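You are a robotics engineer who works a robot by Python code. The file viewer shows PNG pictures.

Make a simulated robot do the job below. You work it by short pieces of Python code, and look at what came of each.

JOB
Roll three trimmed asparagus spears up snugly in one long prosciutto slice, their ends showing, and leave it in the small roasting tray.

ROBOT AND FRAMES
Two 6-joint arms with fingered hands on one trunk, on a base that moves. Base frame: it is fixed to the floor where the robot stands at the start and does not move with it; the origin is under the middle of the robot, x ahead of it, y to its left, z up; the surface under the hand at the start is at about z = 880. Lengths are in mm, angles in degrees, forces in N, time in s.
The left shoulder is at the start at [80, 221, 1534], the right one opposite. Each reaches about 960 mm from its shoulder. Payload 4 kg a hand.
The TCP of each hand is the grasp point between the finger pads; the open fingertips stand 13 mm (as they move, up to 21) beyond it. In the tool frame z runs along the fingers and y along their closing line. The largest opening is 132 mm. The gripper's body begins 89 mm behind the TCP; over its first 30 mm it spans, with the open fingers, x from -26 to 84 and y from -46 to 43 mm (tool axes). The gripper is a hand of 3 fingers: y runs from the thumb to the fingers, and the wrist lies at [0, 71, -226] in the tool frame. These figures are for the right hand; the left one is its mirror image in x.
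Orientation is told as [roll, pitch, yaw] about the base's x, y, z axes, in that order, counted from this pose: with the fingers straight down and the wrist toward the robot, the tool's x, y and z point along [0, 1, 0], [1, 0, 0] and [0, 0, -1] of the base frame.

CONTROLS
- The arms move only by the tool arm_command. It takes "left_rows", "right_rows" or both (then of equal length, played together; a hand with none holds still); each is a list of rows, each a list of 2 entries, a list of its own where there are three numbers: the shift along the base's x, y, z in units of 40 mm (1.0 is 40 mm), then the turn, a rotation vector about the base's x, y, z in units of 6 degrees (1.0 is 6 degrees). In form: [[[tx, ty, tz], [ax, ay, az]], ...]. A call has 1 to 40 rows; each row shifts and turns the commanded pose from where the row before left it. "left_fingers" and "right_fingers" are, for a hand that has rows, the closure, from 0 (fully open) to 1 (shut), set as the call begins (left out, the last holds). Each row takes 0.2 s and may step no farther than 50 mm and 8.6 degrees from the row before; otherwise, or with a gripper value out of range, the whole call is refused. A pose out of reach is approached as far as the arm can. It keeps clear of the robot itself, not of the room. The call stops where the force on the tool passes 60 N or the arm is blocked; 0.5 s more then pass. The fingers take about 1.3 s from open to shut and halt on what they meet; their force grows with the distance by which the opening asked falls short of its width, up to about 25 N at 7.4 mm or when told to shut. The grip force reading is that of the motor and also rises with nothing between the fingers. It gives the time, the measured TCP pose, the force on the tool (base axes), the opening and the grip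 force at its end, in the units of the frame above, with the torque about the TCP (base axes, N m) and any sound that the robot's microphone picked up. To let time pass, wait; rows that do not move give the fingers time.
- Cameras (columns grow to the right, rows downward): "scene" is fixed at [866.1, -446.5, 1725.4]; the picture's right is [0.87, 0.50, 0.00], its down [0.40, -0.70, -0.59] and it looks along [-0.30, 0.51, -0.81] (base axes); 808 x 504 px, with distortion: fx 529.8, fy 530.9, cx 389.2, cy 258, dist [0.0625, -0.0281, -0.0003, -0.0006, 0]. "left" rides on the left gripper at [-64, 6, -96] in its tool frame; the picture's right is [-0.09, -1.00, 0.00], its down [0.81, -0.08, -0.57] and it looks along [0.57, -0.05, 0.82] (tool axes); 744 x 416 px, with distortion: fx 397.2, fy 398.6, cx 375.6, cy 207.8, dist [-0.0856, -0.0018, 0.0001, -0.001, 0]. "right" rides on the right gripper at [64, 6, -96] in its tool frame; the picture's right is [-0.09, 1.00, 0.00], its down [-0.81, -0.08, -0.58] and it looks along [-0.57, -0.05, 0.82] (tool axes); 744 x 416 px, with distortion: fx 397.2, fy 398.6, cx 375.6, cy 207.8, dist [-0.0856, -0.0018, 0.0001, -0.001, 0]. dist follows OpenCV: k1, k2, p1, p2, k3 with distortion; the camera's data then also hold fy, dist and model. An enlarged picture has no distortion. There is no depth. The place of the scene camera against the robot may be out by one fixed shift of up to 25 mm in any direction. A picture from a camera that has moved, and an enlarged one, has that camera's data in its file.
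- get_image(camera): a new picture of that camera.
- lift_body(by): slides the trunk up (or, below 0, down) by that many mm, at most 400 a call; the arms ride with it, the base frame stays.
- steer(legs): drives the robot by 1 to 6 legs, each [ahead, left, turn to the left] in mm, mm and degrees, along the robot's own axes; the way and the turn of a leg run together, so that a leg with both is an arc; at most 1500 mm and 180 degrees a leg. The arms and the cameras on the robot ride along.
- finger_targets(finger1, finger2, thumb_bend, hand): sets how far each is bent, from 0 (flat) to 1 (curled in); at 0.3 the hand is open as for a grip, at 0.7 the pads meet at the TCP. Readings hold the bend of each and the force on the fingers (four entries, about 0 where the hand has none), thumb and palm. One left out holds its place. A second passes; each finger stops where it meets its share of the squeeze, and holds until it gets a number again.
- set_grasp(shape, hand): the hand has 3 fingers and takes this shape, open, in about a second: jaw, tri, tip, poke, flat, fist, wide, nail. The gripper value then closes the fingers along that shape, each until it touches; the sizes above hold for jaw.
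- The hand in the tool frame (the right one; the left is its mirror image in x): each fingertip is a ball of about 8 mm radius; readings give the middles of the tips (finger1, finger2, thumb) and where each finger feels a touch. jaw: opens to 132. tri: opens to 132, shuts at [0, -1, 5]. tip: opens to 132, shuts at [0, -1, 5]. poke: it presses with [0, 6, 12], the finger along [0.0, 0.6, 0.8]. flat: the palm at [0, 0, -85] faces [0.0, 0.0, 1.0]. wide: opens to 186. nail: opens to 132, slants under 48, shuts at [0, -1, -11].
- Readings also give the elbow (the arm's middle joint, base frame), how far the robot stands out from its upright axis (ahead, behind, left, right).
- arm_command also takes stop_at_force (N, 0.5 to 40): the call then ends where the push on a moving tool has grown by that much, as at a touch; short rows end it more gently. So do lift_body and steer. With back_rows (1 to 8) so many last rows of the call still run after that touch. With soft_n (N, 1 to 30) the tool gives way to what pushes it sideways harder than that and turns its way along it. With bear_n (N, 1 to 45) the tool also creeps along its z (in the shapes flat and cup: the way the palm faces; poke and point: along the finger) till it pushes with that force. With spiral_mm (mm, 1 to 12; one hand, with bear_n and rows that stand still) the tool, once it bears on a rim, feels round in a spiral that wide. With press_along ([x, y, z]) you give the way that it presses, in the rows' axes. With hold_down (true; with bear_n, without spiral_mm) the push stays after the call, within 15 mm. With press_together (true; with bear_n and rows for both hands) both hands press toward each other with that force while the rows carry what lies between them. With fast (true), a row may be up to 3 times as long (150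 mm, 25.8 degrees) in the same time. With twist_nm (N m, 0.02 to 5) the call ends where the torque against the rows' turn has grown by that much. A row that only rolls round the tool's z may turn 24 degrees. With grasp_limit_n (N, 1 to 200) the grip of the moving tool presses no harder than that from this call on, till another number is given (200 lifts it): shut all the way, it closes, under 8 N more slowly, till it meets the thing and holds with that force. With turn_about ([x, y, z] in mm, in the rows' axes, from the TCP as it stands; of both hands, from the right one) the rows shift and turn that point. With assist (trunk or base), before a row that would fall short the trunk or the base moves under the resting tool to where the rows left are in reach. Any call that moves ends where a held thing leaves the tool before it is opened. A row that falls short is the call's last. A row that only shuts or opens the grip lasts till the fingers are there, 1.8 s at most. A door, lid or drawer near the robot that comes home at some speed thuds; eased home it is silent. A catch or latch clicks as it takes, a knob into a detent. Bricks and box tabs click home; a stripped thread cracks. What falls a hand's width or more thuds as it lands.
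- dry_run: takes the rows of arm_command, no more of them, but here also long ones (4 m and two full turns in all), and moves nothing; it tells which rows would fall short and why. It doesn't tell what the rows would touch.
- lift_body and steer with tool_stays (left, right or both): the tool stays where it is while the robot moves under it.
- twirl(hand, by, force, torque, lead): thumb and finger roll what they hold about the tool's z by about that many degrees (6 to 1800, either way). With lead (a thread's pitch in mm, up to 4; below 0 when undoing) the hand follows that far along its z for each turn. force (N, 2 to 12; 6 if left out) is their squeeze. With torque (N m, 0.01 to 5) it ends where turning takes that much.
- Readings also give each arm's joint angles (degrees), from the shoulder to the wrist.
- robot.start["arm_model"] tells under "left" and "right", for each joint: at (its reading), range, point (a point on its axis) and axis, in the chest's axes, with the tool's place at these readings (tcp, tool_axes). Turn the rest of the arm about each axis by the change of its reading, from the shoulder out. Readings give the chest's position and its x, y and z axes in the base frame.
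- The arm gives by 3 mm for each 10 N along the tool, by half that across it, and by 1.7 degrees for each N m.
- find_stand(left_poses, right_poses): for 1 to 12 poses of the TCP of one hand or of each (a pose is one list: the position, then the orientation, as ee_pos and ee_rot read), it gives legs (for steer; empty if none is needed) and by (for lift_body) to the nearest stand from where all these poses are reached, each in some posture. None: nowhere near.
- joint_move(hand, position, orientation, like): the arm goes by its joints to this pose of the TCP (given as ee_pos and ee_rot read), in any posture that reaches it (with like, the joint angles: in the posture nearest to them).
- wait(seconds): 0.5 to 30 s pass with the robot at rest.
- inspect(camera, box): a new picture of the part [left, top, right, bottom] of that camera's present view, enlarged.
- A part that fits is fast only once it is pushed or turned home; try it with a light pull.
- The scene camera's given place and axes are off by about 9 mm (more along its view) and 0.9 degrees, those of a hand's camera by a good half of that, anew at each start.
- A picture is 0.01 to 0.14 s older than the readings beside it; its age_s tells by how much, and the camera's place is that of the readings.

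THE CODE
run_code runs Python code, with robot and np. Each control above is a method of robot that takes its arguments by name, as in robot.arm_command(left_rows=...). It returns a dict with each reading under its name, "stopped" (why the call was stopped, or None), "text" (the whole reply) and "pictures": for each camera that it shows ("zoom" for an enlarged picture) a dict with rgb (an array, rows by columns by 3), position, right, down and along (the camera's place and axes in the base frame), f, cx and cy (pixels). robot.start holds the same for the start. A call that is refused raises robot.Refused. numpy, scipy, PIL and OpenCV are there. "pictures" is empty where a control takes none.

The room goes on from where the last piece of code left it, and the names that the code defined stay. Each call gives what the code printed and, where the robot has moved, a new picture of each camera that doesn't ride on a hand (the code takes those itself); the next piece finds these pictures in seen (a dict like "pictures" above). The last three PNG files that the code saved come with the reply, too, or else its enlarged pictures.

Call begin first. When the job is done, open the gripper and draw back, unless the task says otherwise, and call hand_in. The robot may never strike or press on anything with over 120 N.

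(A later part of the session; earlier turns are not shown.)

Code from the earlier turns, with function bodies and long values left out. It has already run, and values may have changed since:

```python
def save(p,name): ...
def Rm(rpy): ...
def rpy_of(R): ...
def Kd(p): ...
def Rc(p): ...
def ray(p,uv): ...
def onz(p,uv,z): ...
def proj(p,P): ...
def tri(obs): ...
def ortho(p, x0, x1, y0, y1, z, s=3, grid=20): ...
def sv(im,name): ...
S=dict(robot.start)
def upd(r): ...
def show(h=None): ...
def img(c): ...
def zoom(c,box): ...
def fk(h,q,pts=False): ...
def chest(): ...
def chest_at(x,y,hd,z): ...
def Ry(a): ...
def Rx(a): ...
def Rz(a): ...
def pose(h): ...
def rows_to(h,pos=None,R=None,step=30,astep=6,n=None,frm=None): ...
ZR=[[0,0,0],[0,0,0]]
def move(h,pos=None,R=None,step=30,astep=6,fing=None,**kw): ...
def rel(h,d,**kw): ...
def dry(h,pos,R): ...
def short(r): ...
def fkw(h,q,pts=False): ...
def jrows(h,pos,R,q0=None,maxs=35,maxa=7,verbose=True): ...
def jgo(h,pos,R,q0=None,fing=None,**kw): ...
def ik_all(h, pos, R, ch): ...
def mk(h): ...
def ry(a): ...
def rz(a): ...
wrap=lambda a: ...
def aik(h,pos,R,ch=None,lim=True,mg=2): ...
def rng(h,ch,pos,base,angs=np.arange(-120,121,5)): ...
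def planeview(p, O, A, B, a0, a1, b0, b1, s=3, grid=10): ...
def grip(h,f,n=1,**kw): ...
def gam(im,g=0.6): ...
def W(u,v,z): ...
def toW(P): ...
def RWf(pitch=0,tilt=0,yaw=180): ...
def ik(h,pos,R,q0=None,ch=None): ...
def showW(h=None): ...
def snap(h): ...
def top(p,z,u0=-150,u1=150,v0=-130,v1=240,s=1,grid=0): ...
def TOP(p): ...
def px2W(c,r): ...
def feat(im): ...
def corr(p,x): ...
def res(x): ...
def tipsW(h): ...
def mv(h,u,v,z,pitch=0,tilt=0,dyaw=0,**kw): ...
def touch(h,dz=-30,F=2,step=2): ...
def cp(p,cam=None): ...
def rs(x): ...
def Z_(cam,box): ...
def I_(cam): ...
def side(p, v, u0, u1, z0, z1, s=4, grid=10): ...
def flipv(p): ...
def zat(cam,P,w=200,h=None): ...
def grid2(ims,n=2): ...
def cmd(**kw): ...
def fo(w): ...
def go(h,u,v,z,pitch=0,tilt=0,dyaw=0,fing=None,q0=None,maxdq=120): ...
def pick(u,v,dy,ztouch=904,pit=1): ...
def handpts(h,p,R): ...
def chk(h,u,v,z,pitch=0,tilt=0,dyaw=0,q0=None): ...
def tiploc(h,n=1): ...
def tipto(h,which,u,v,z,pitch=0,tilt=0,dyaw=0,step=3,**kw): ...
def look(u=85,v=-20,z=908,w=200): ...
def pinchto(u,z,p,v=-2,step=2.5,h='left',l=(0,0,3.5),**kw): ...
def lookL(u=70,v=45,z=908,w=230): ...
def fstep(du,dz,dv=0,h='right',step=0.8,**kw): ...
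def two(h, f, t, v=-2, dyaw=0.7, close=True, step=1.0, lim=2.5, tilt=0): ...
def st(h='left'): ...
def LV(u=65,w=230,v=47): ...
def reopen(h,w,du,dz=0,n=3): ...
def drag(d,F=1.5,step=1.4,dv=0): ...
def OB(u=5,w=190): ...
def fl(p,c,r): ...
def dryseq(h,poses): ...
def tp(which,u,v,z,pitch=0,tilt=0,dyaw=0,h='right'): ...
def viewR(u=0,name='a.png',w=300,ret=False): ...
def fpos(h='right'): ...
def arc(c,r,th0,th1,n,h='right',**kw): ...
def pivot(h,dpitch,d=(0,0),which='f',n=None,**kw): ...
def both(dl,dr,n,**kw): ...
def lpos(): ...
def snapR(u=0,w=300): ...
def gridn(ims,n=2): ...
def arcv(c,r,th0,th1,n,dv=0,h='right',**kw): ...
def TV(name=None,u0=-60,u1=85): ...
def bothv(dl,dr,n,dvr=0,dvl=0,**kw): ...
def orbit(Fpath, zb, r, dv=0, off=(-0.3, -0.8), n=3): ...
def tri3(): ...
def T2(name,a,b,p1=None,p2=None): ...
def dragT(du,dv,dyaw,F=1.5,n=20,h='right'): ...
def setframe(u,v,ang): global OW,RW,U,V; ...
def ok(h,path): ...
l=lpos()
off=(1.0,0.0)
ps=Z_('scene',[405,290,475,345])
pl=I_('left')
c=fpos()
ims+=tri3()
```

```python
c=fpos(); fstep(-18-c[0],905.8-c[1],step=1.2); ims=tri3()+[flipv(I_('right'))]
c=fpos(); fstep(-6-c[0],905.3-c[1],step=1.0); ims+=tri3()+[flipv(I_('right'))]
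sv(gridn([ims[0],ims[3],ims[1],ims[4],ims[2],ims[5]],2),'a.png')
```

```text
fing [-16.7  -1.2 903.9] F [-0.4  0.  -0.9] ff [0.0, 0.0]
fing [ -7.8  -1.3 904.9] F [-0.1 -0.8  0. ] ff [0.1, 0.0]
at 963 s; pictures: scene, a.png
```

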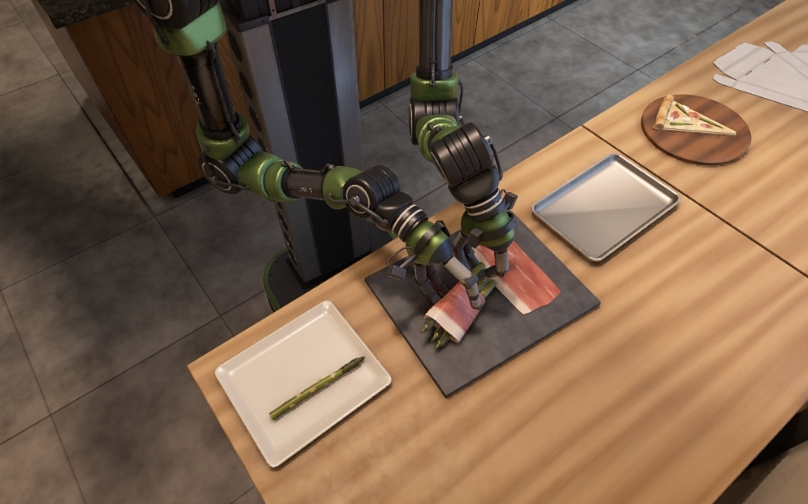

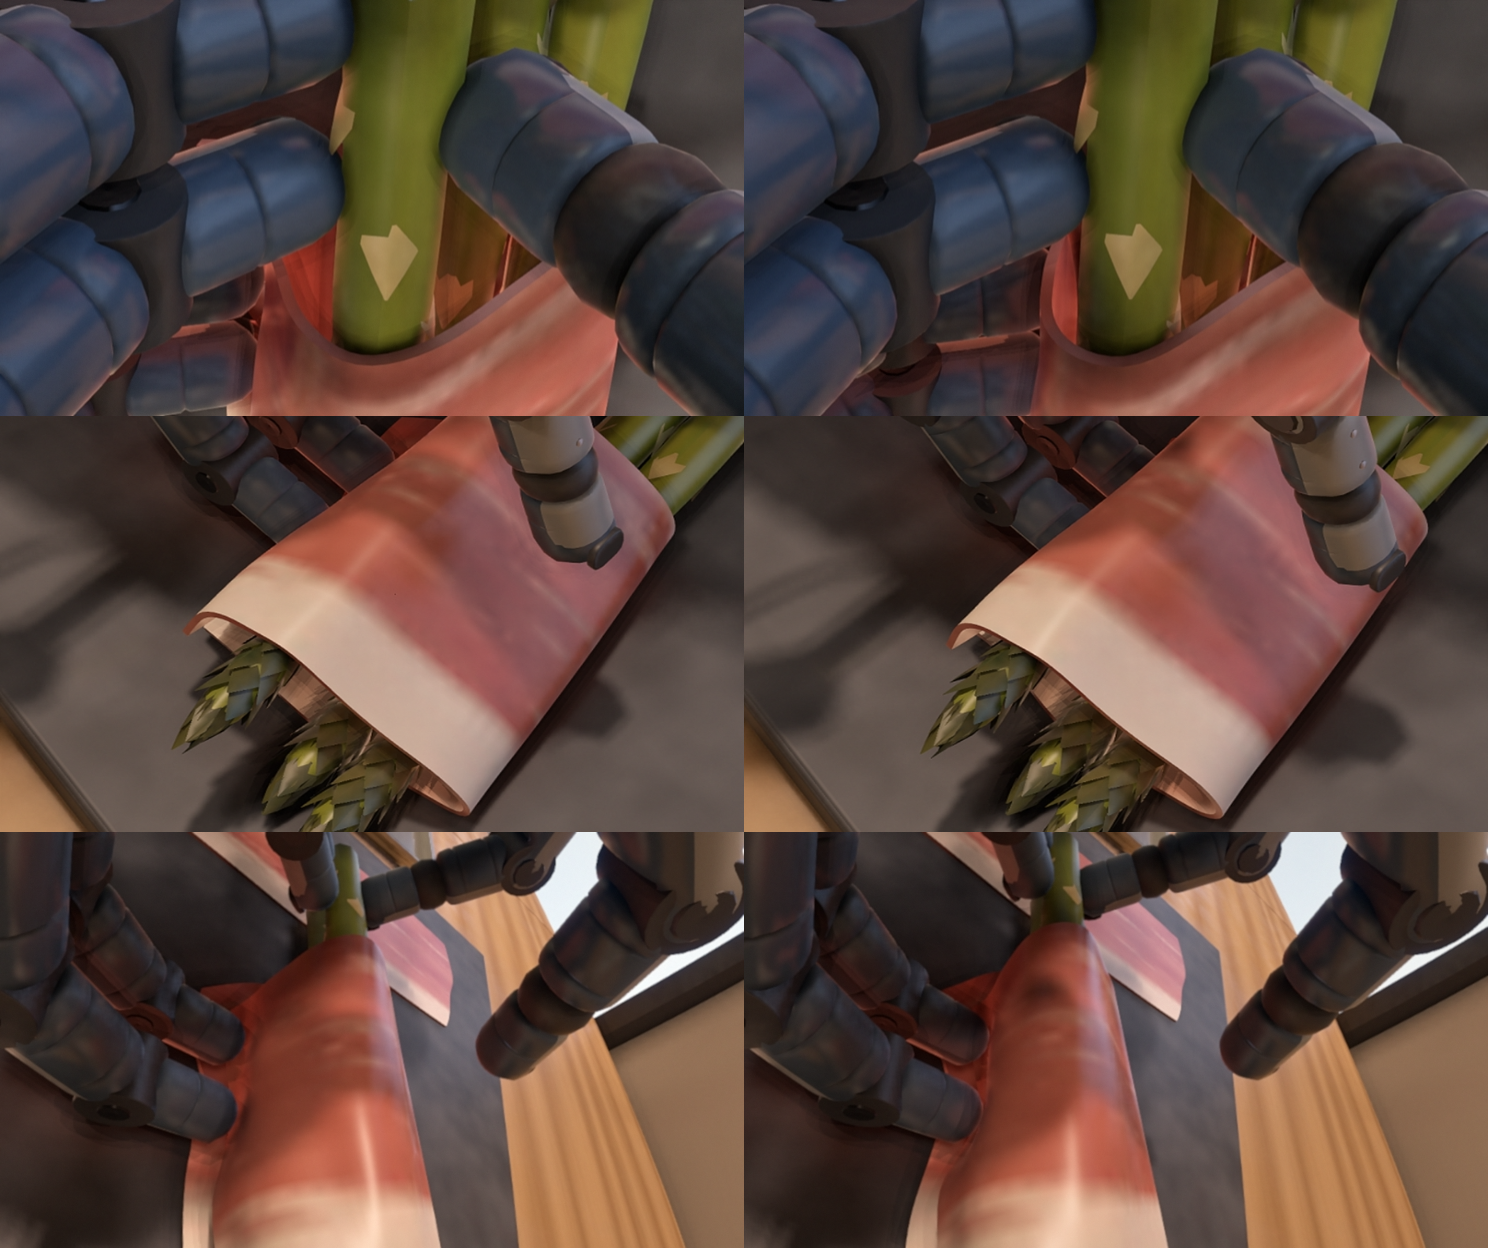

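```python
sv(gam(flipv(zat('right',W(-8,-5,900),260)),0.6),'a.png')
sv(gam(flipv(zat('right',W(-8,-35,900),300)),0.7),'b.png')
```

```text
at 963 s; pictures: a.png, b.png
```

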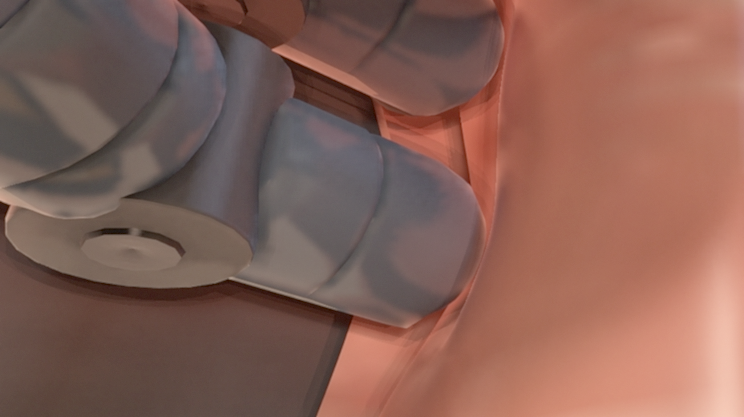

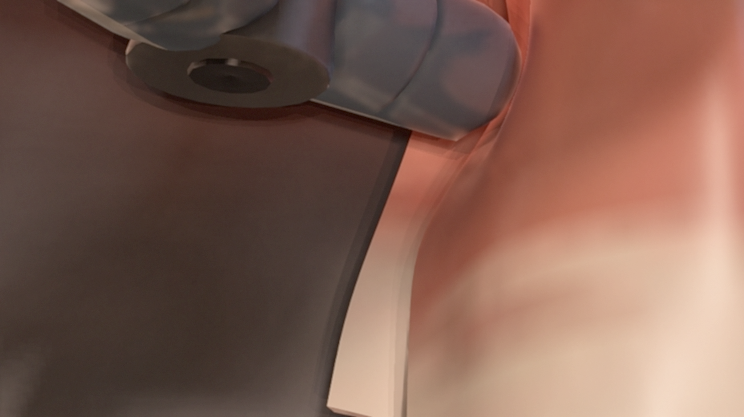

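```python
TV('a.png',-60,90)
pr=I_('right'); sv(gam(top(pr,895.3,-60,60,-70,80,s=5,grid=10),0.7),'b.png')
```

```text
at 963 s; pictures: a.png, b.png
```

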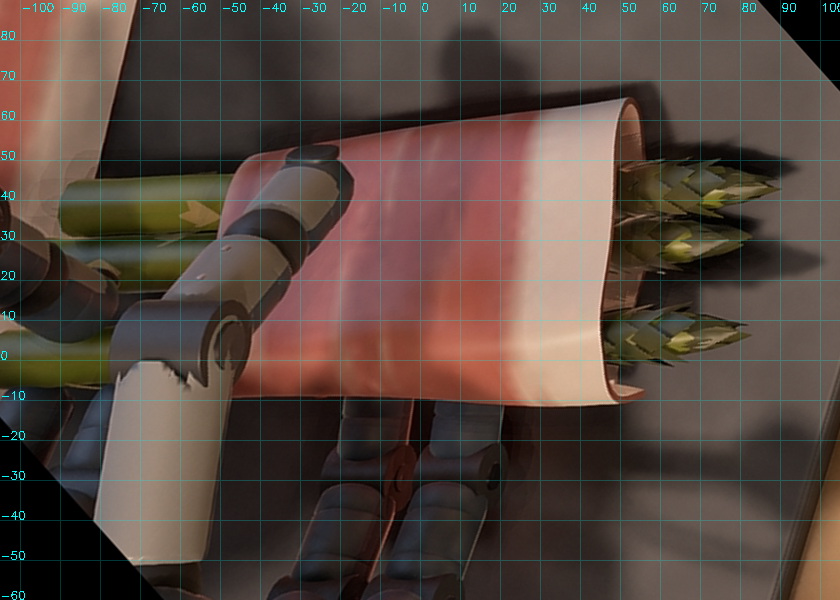

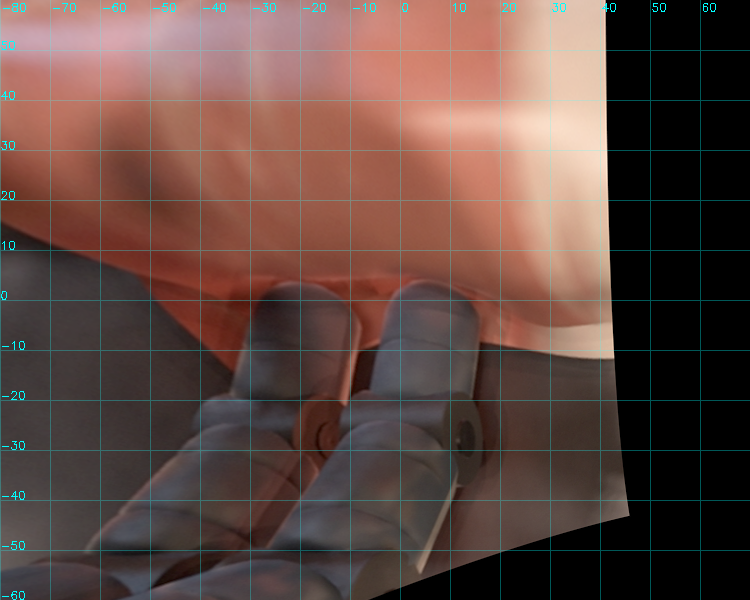

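```python
fstep(-14,0,step=1.2)
pr=I_('right'); im1=gam(top(pr,895.3,-60,60,-70,80,s=5,grid=10),0.7)
fstep(-16,2,step=1.5)
pr=I_('right'); im2=gam(top(pr,895.3,-60,60,-70,80,s=5,grid=10),0.7)
sv(np.hstack([im1,im2]),'b.png'); TV('a.png',-60,90); sv(gam(flipv(pr),0.7),'c.png')
```

```text
fing [-20.2  -2.1 907.1] F [-0.1 -0.  -0.5] ff [0.0, 0.0]
fing [-33.2  -1.2 908.2] F [-0.3  0.9 -0.3] ff [0.0, 0.0]
at 969 s; pictures: scene, b.png, a.png, c.png
```

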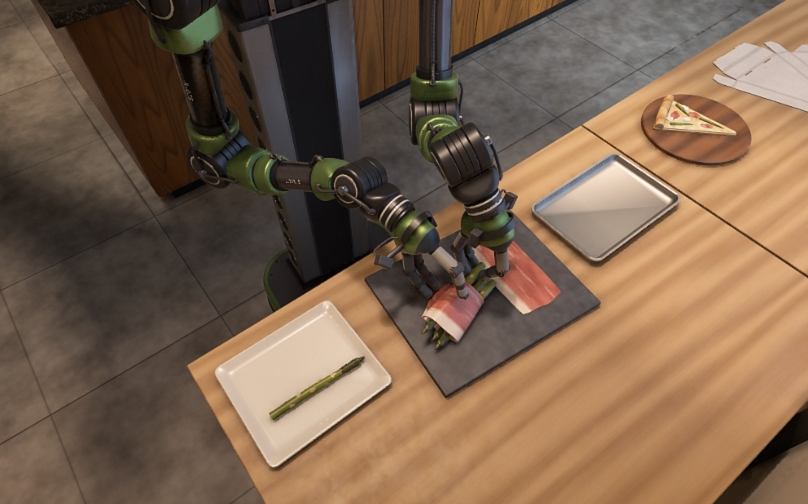

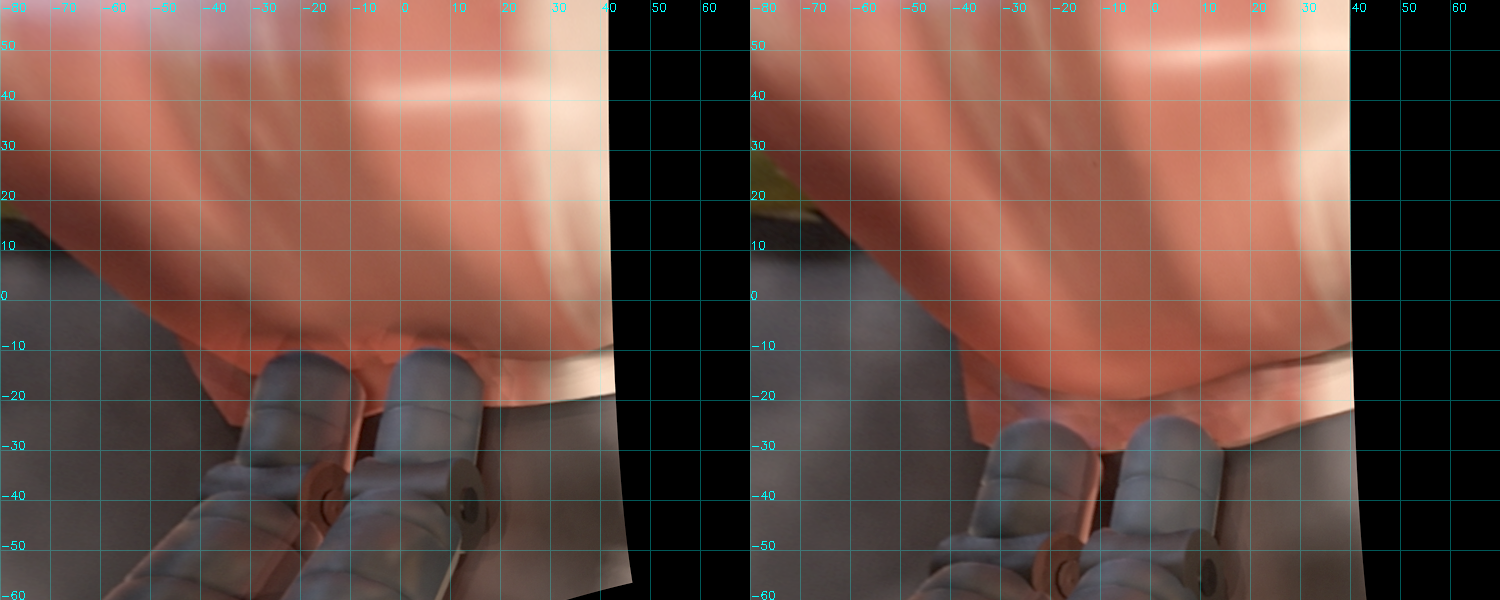

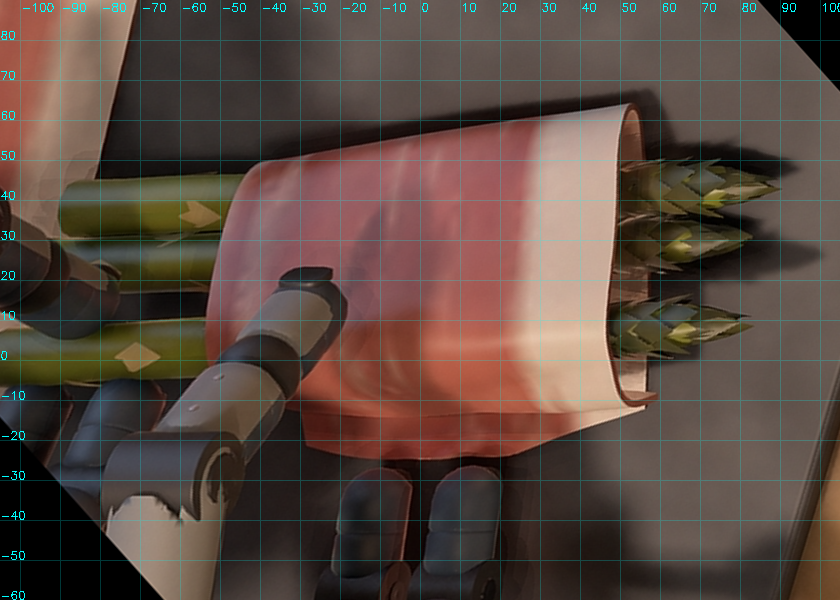

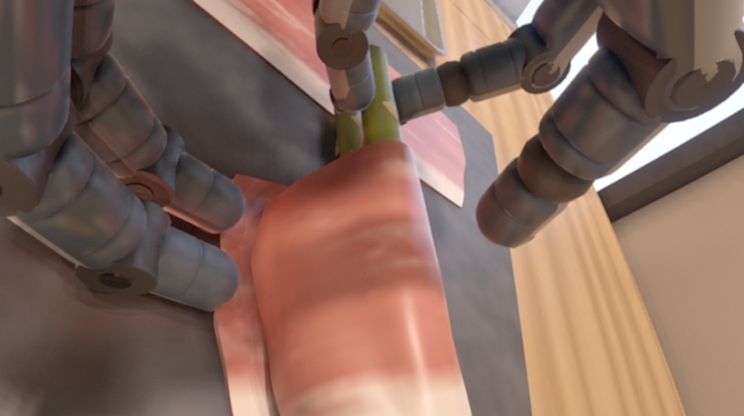

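```python
def rv(): 
    pr=I_('right'); return gam(flipv(pr),0.7)
c=fpos(); fstep(0,911-c[1],dv=-4,step=1.2); c=fpos(); fstep(-12-c[0],911-c[1],step=1.2)
ims=tri3()+[rv()]
c=fpos(); fstep(2-c[0],910-c[1],step=1.0); ims+=tri3()+[rv()]
sv(gridn([ims[0],ims[3],ims[1],ims[4],ims[2],ims[5]],2),'a.png'); print(lpos())
```

```text
fing [-36.3  -6.3 909.8] F [-0.6  0.2  0.2] ff [0.0, 0.1]
fing [-13.1  -3.3 912.9] F [-0.1 -0.4  0.3] ff [0.0, 0.0]
fing [  2.6  -6.1 908.6] F [-0.1 -0.4  0.4] ff [0.0, 0.0]
[  9.7 935. ]
at 978 s; pictures: scene, a.png
```

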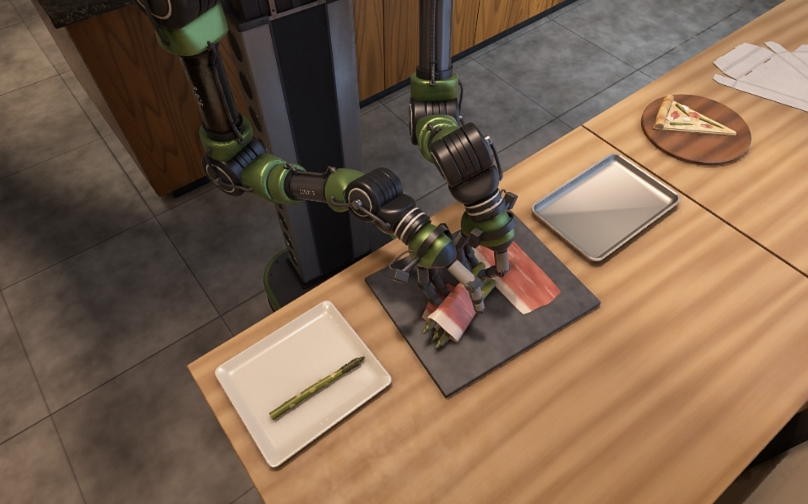

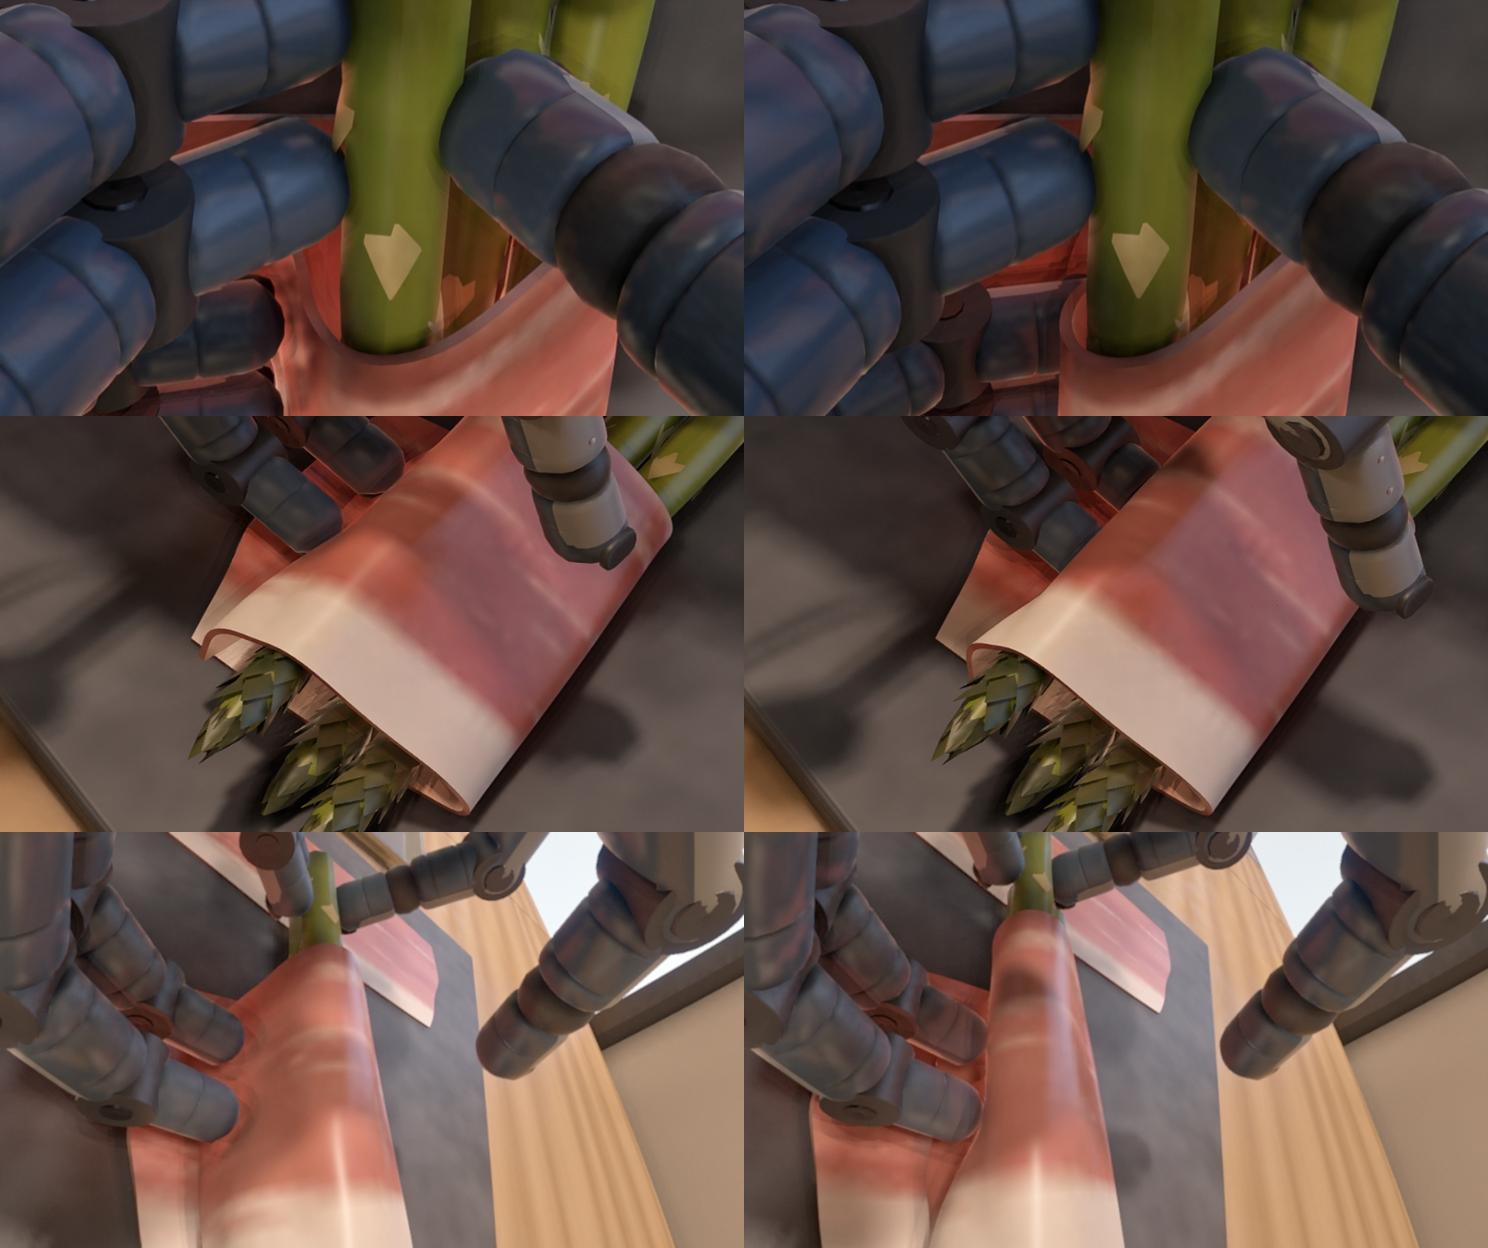

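```python
sv(gam(flipv(zat('right',W(-2,-15,900),300)),0.6),'a.png')
pr=I_('right'); sv(gam(top(pr,897,-50,50,-60,70,s=6,grid=10),0.65),'b.png')
```

```text
at 978 s; pictures: a.png, b.png
```

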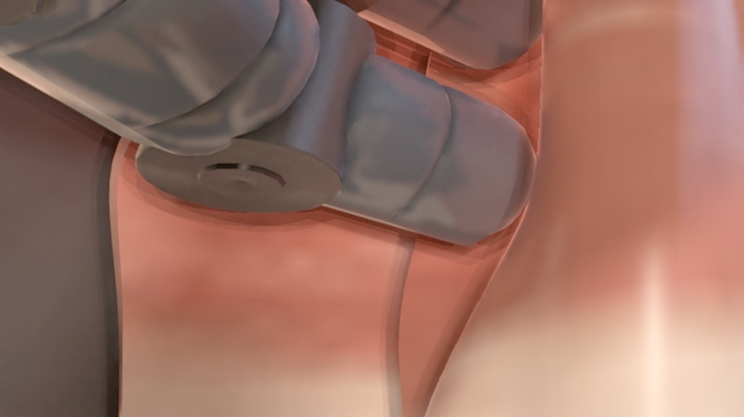

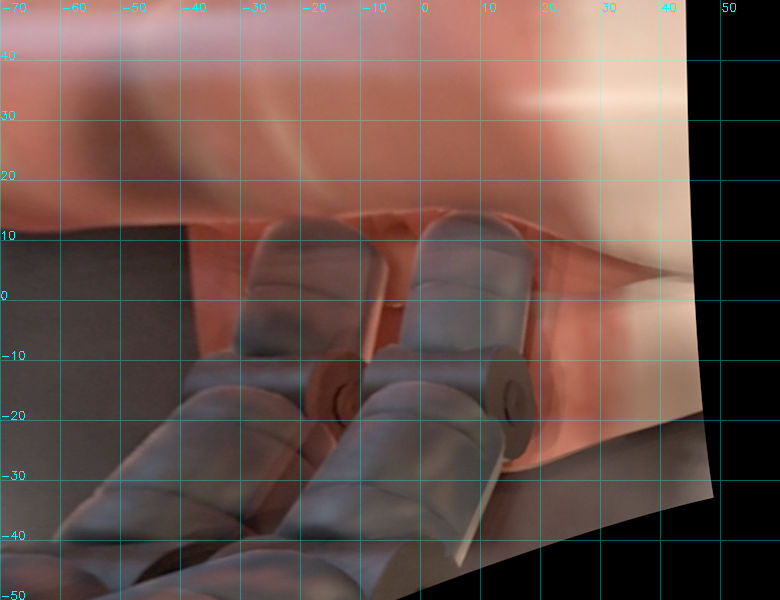

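```python
both((2,5),(1,10),10); print(lpos(),fpos())
pr=I_('right'); im1=gam(top(pr,897,-50,50,-60,70,s=5,grid=10),0.65); z1=gam(flipv(zat('right',W(2,-15,900),300)),0.6)
sv(gridn([im1,z1]+tri3(),2),'a.png')
```

```text
[ 11.9 938.9] [  4.7 919.2]
at 981 s; pictures: scene, a.png
```

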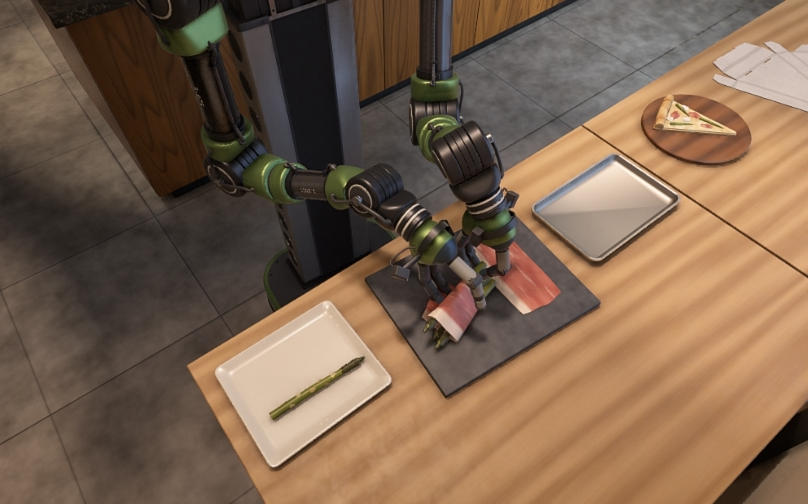

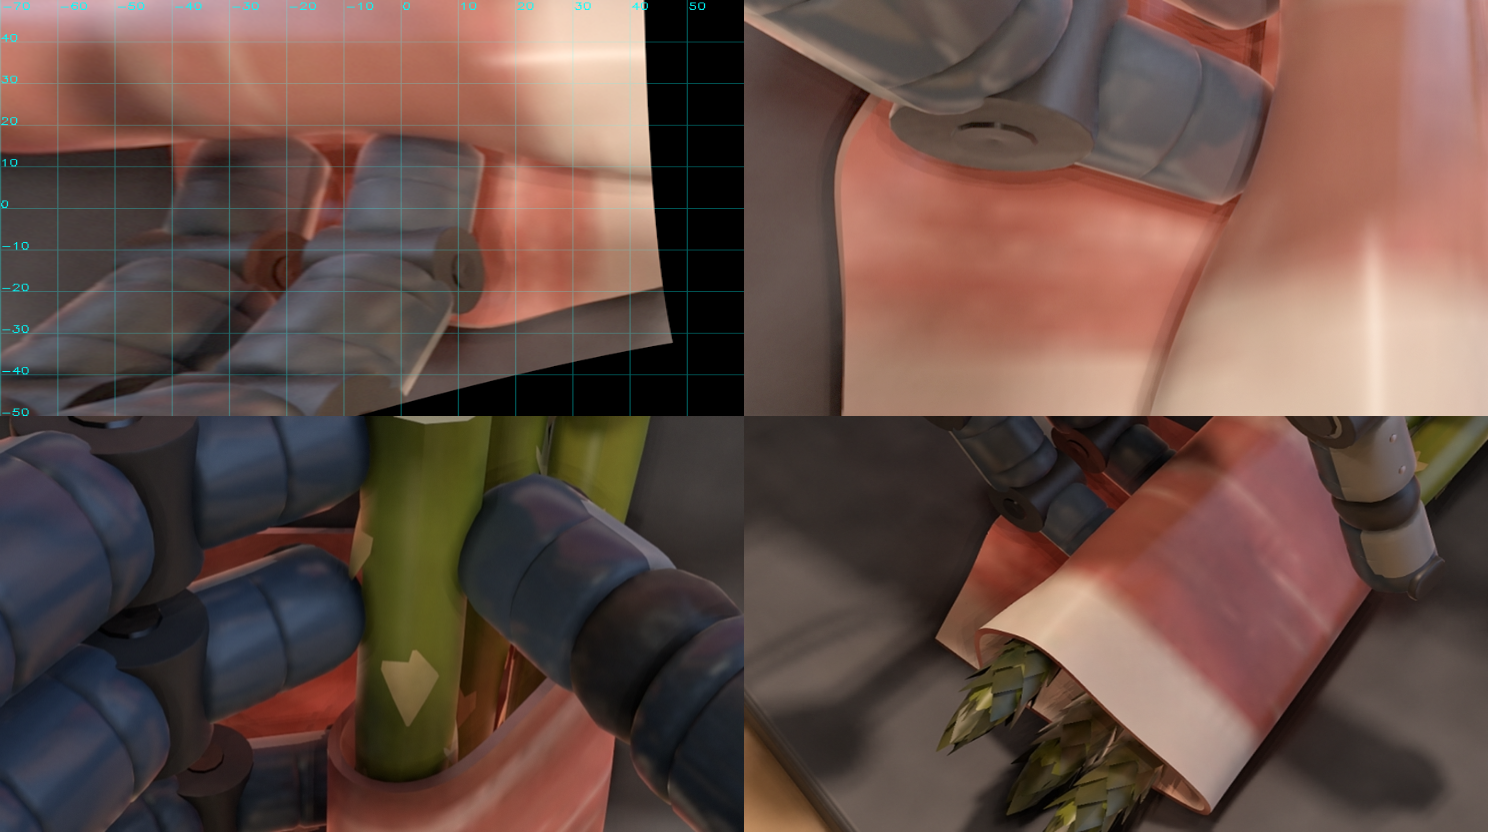

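```python
def z1(): return gam(flipv(zat('right',W(2,-15,902),380)),0.6)
both((0,0),(3,-1),4)
both((-2,-6),(-2,-6),7); print(lpos(),fpos()); ims=[z1(),tri3()[1]]
both((-6,-5),(-12,-3),10); print(lpos(),fpos()); ims+=[z1(),tri3()[1]]
both((-4,-5),(-14,0),10); print(lpos(),fpos()); ims+=[z1(),tri3()[1]]
sv(gridn(ims,2),'a.png'); sv(I_('left')['rgb'],'c.png')
```

```text
[ 10.  933.3] [  6.  912.5]
[  3.7 928. ] [ -7.2 910.2]
[ -0.8 924.1] [-21.7 909.9]
at 989 s; pictures: scene, a.png, c.png
```

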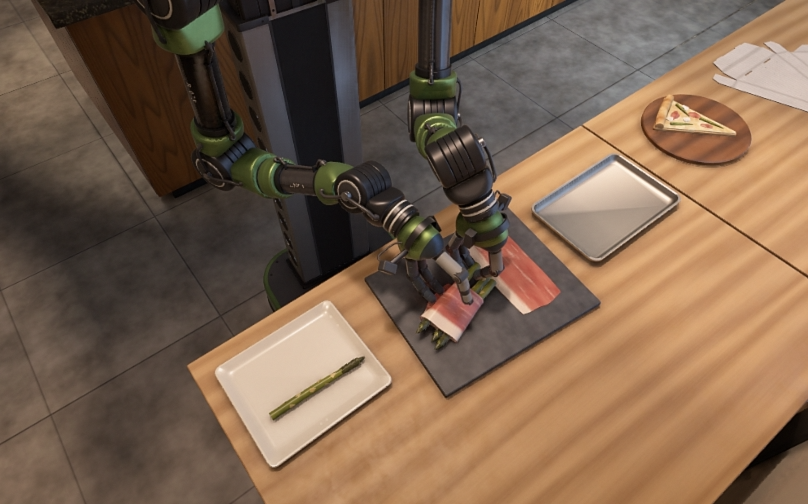

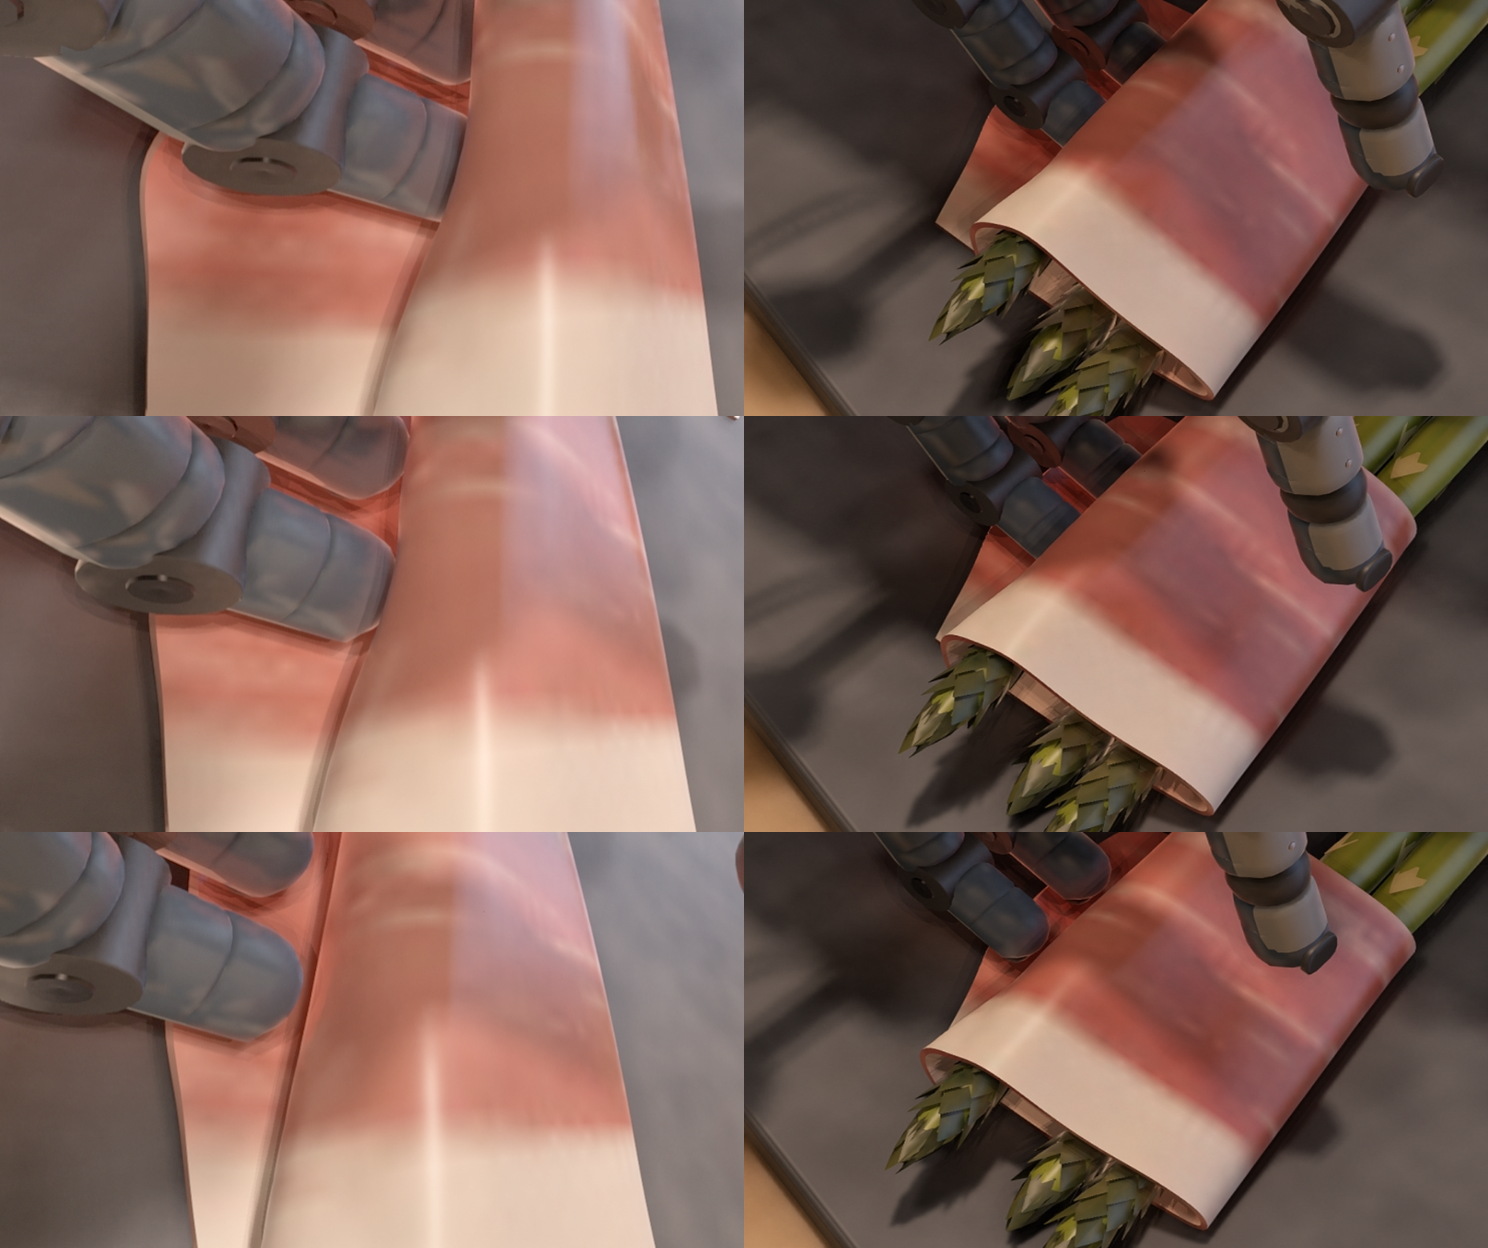

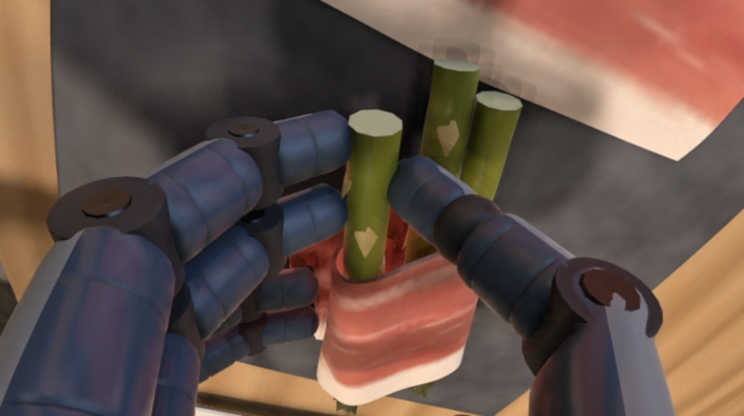

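```python
both((-4.5,-7),(-2.5,-0.5),9); print(lpos(),fpos()); ims=[z1(),tri3()[1]]
both((-3.2,-6),(-2.5,-1),8); print(lpos(),fpos()); ims+=[z1(),tri3()[1]]
l=lpos(); both((-9-l[0],906-l[1]),(0,0),7); print(lpos(),fpos()); ims+=[z1(),tri3()[1]]; st('left')
sv(gridn(ims,2),'a.png'); sv(zat('left',W(5,35,900),300)['rgb'],'c.png'); TV('b.png',-60,90)
```

```text
[ -5.  916.1] [-25.7 910. ]
[ -8.8 909.7] [-26.9 908.5]
[ -7.6 905.9] [-26.9 908.5]
left thumb [  6.   67.9 906.4] fing [-21.3  67.6 905.4] w 8.8 gf 6.4 F [ 0.2 -0.3 -0.2] ff [3.8, 3.4, 7.0]
at 995 s; pictures: scene, a.png, c.png, b.png
```

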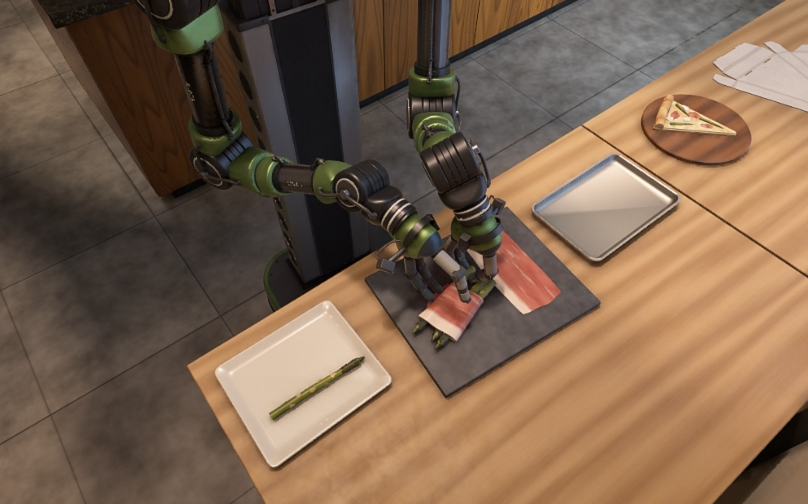

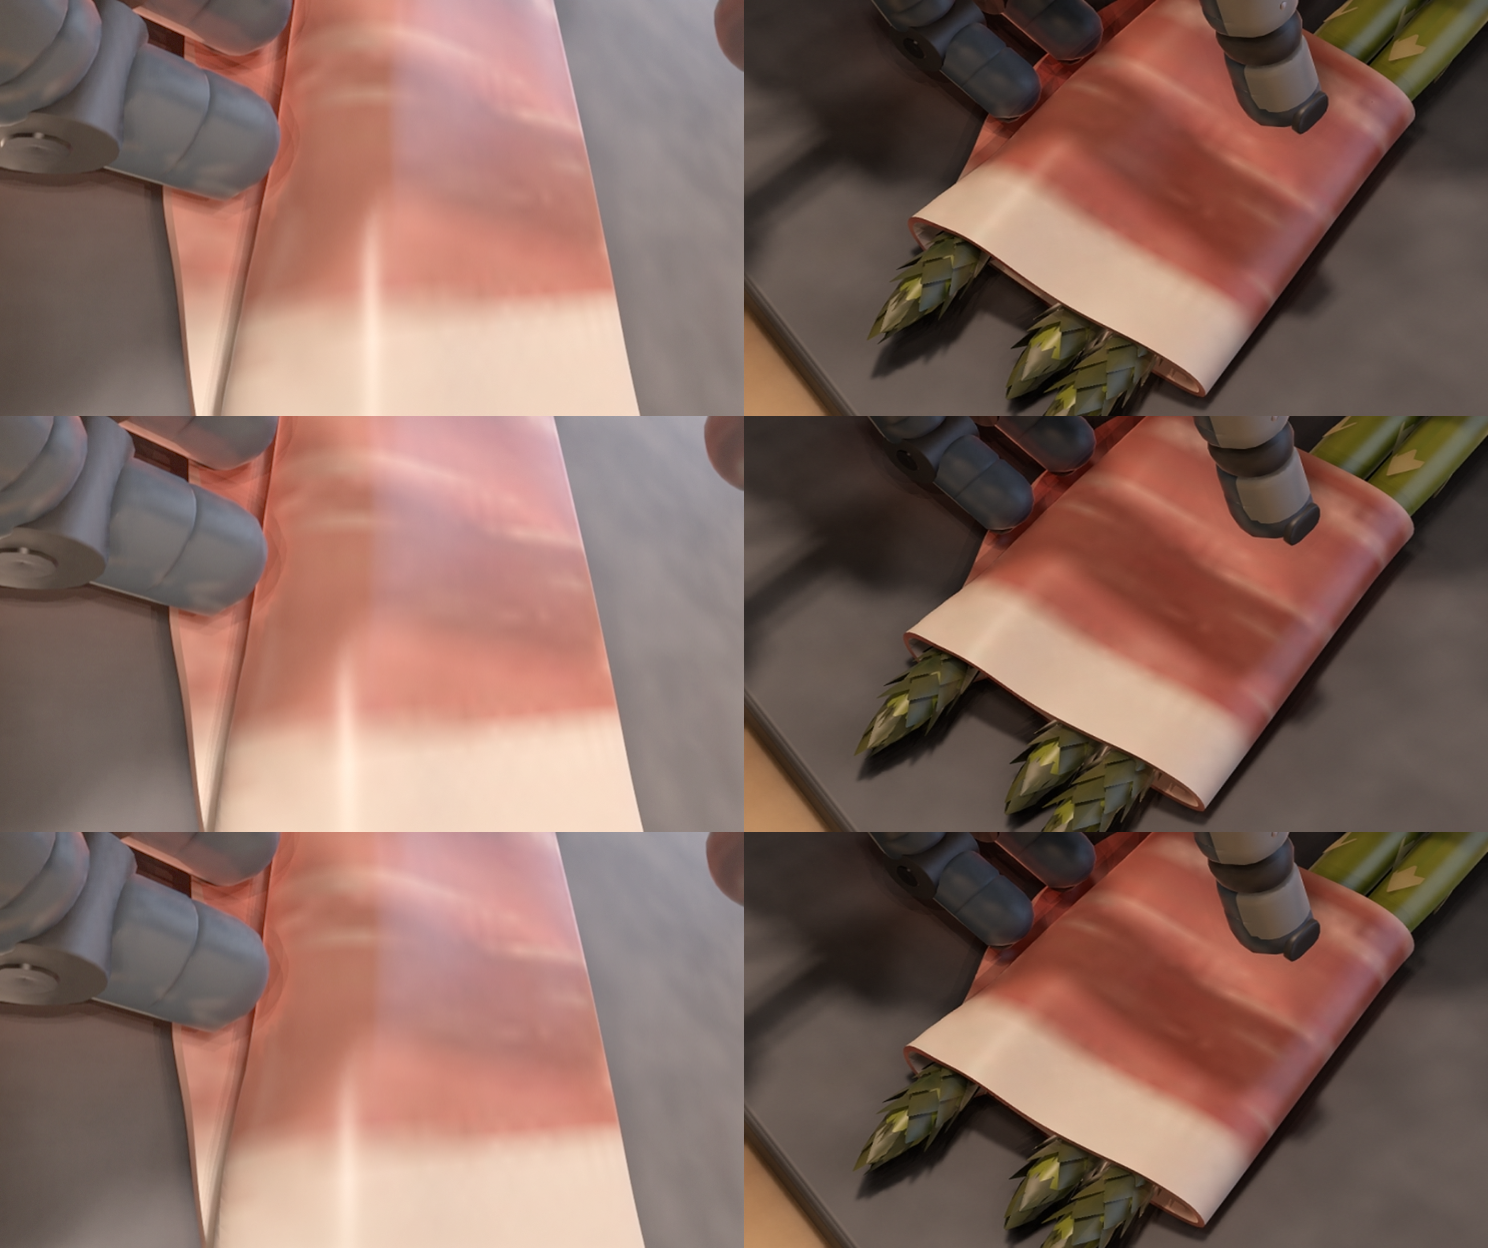

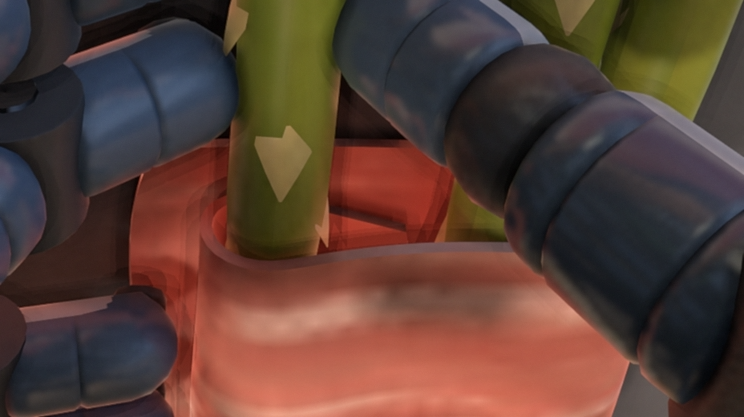

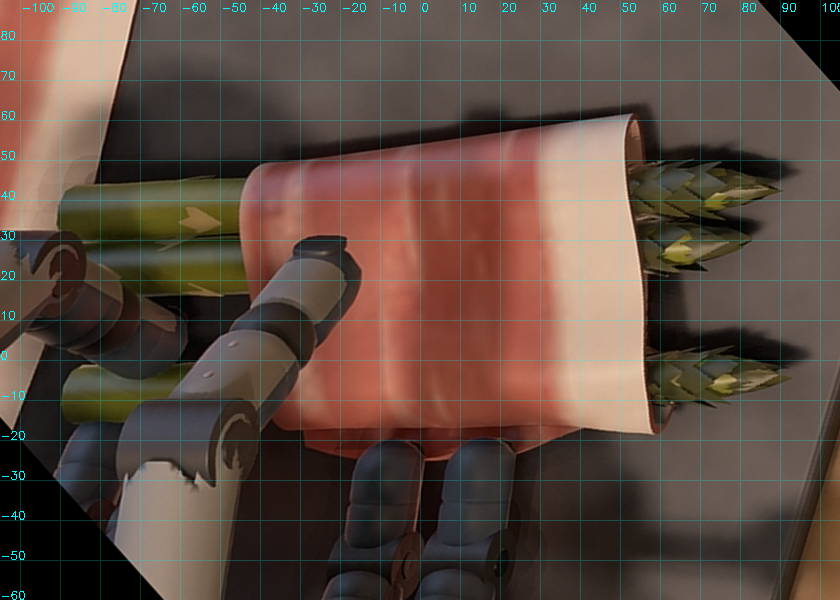

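```python
rel('left',[0,0,-1.5],step=0.8)
c=fpos(); fstep(-23.5-c[0],907-c[1],step=0.8)
cmd(left_rows=[ZR]*3,left_fingers=fo(15)); st('left')
rel('left',[0,0,25],step=3)
mv('left',0,120,960,0,-20,0,step=10,astep=4,fing=0)
print(ok('left',[(W(15,150,928),RWf(0,-42,180))]))
mv('left',15,150,928,0,-42,0,step=10,astep=4); showW('left')
p=zat('left',W(15,42,903),260); sv(flipv(p),'a.png')
sv(side(p,38,-40,70,880,935,s=7,grid=5),'c.png'); TV('b.png',-60,90)
```

```text
fing [-24.5  -3.9 906.7] F [-0.1 -0.4 -0.6] ff [0.1, 0.0]
left thumb [  6.3  69.5 905.7] fing [-26.6  69.3 904.1] w 15.2 gf 0.1 F [-1.2  0.4  0.3] ff [0.0, 0.1, 0.5]
(3, 'every row is in reach')
left W [ 15.3 149.5 927.6] pitch,tilt,dyaw [  0.5 -41.8  -0.5] F [-1.3 -0.6  0.7] w 132.0 gf 0.0 ff [0.1, 0.0, 0.0, 0.0, 0.1, 0.0] J [   4.4   -7.7  126.    24.   -68.2 -151.5]
at 1004 s; pictures: scene, a.png, c.png, b.png
```

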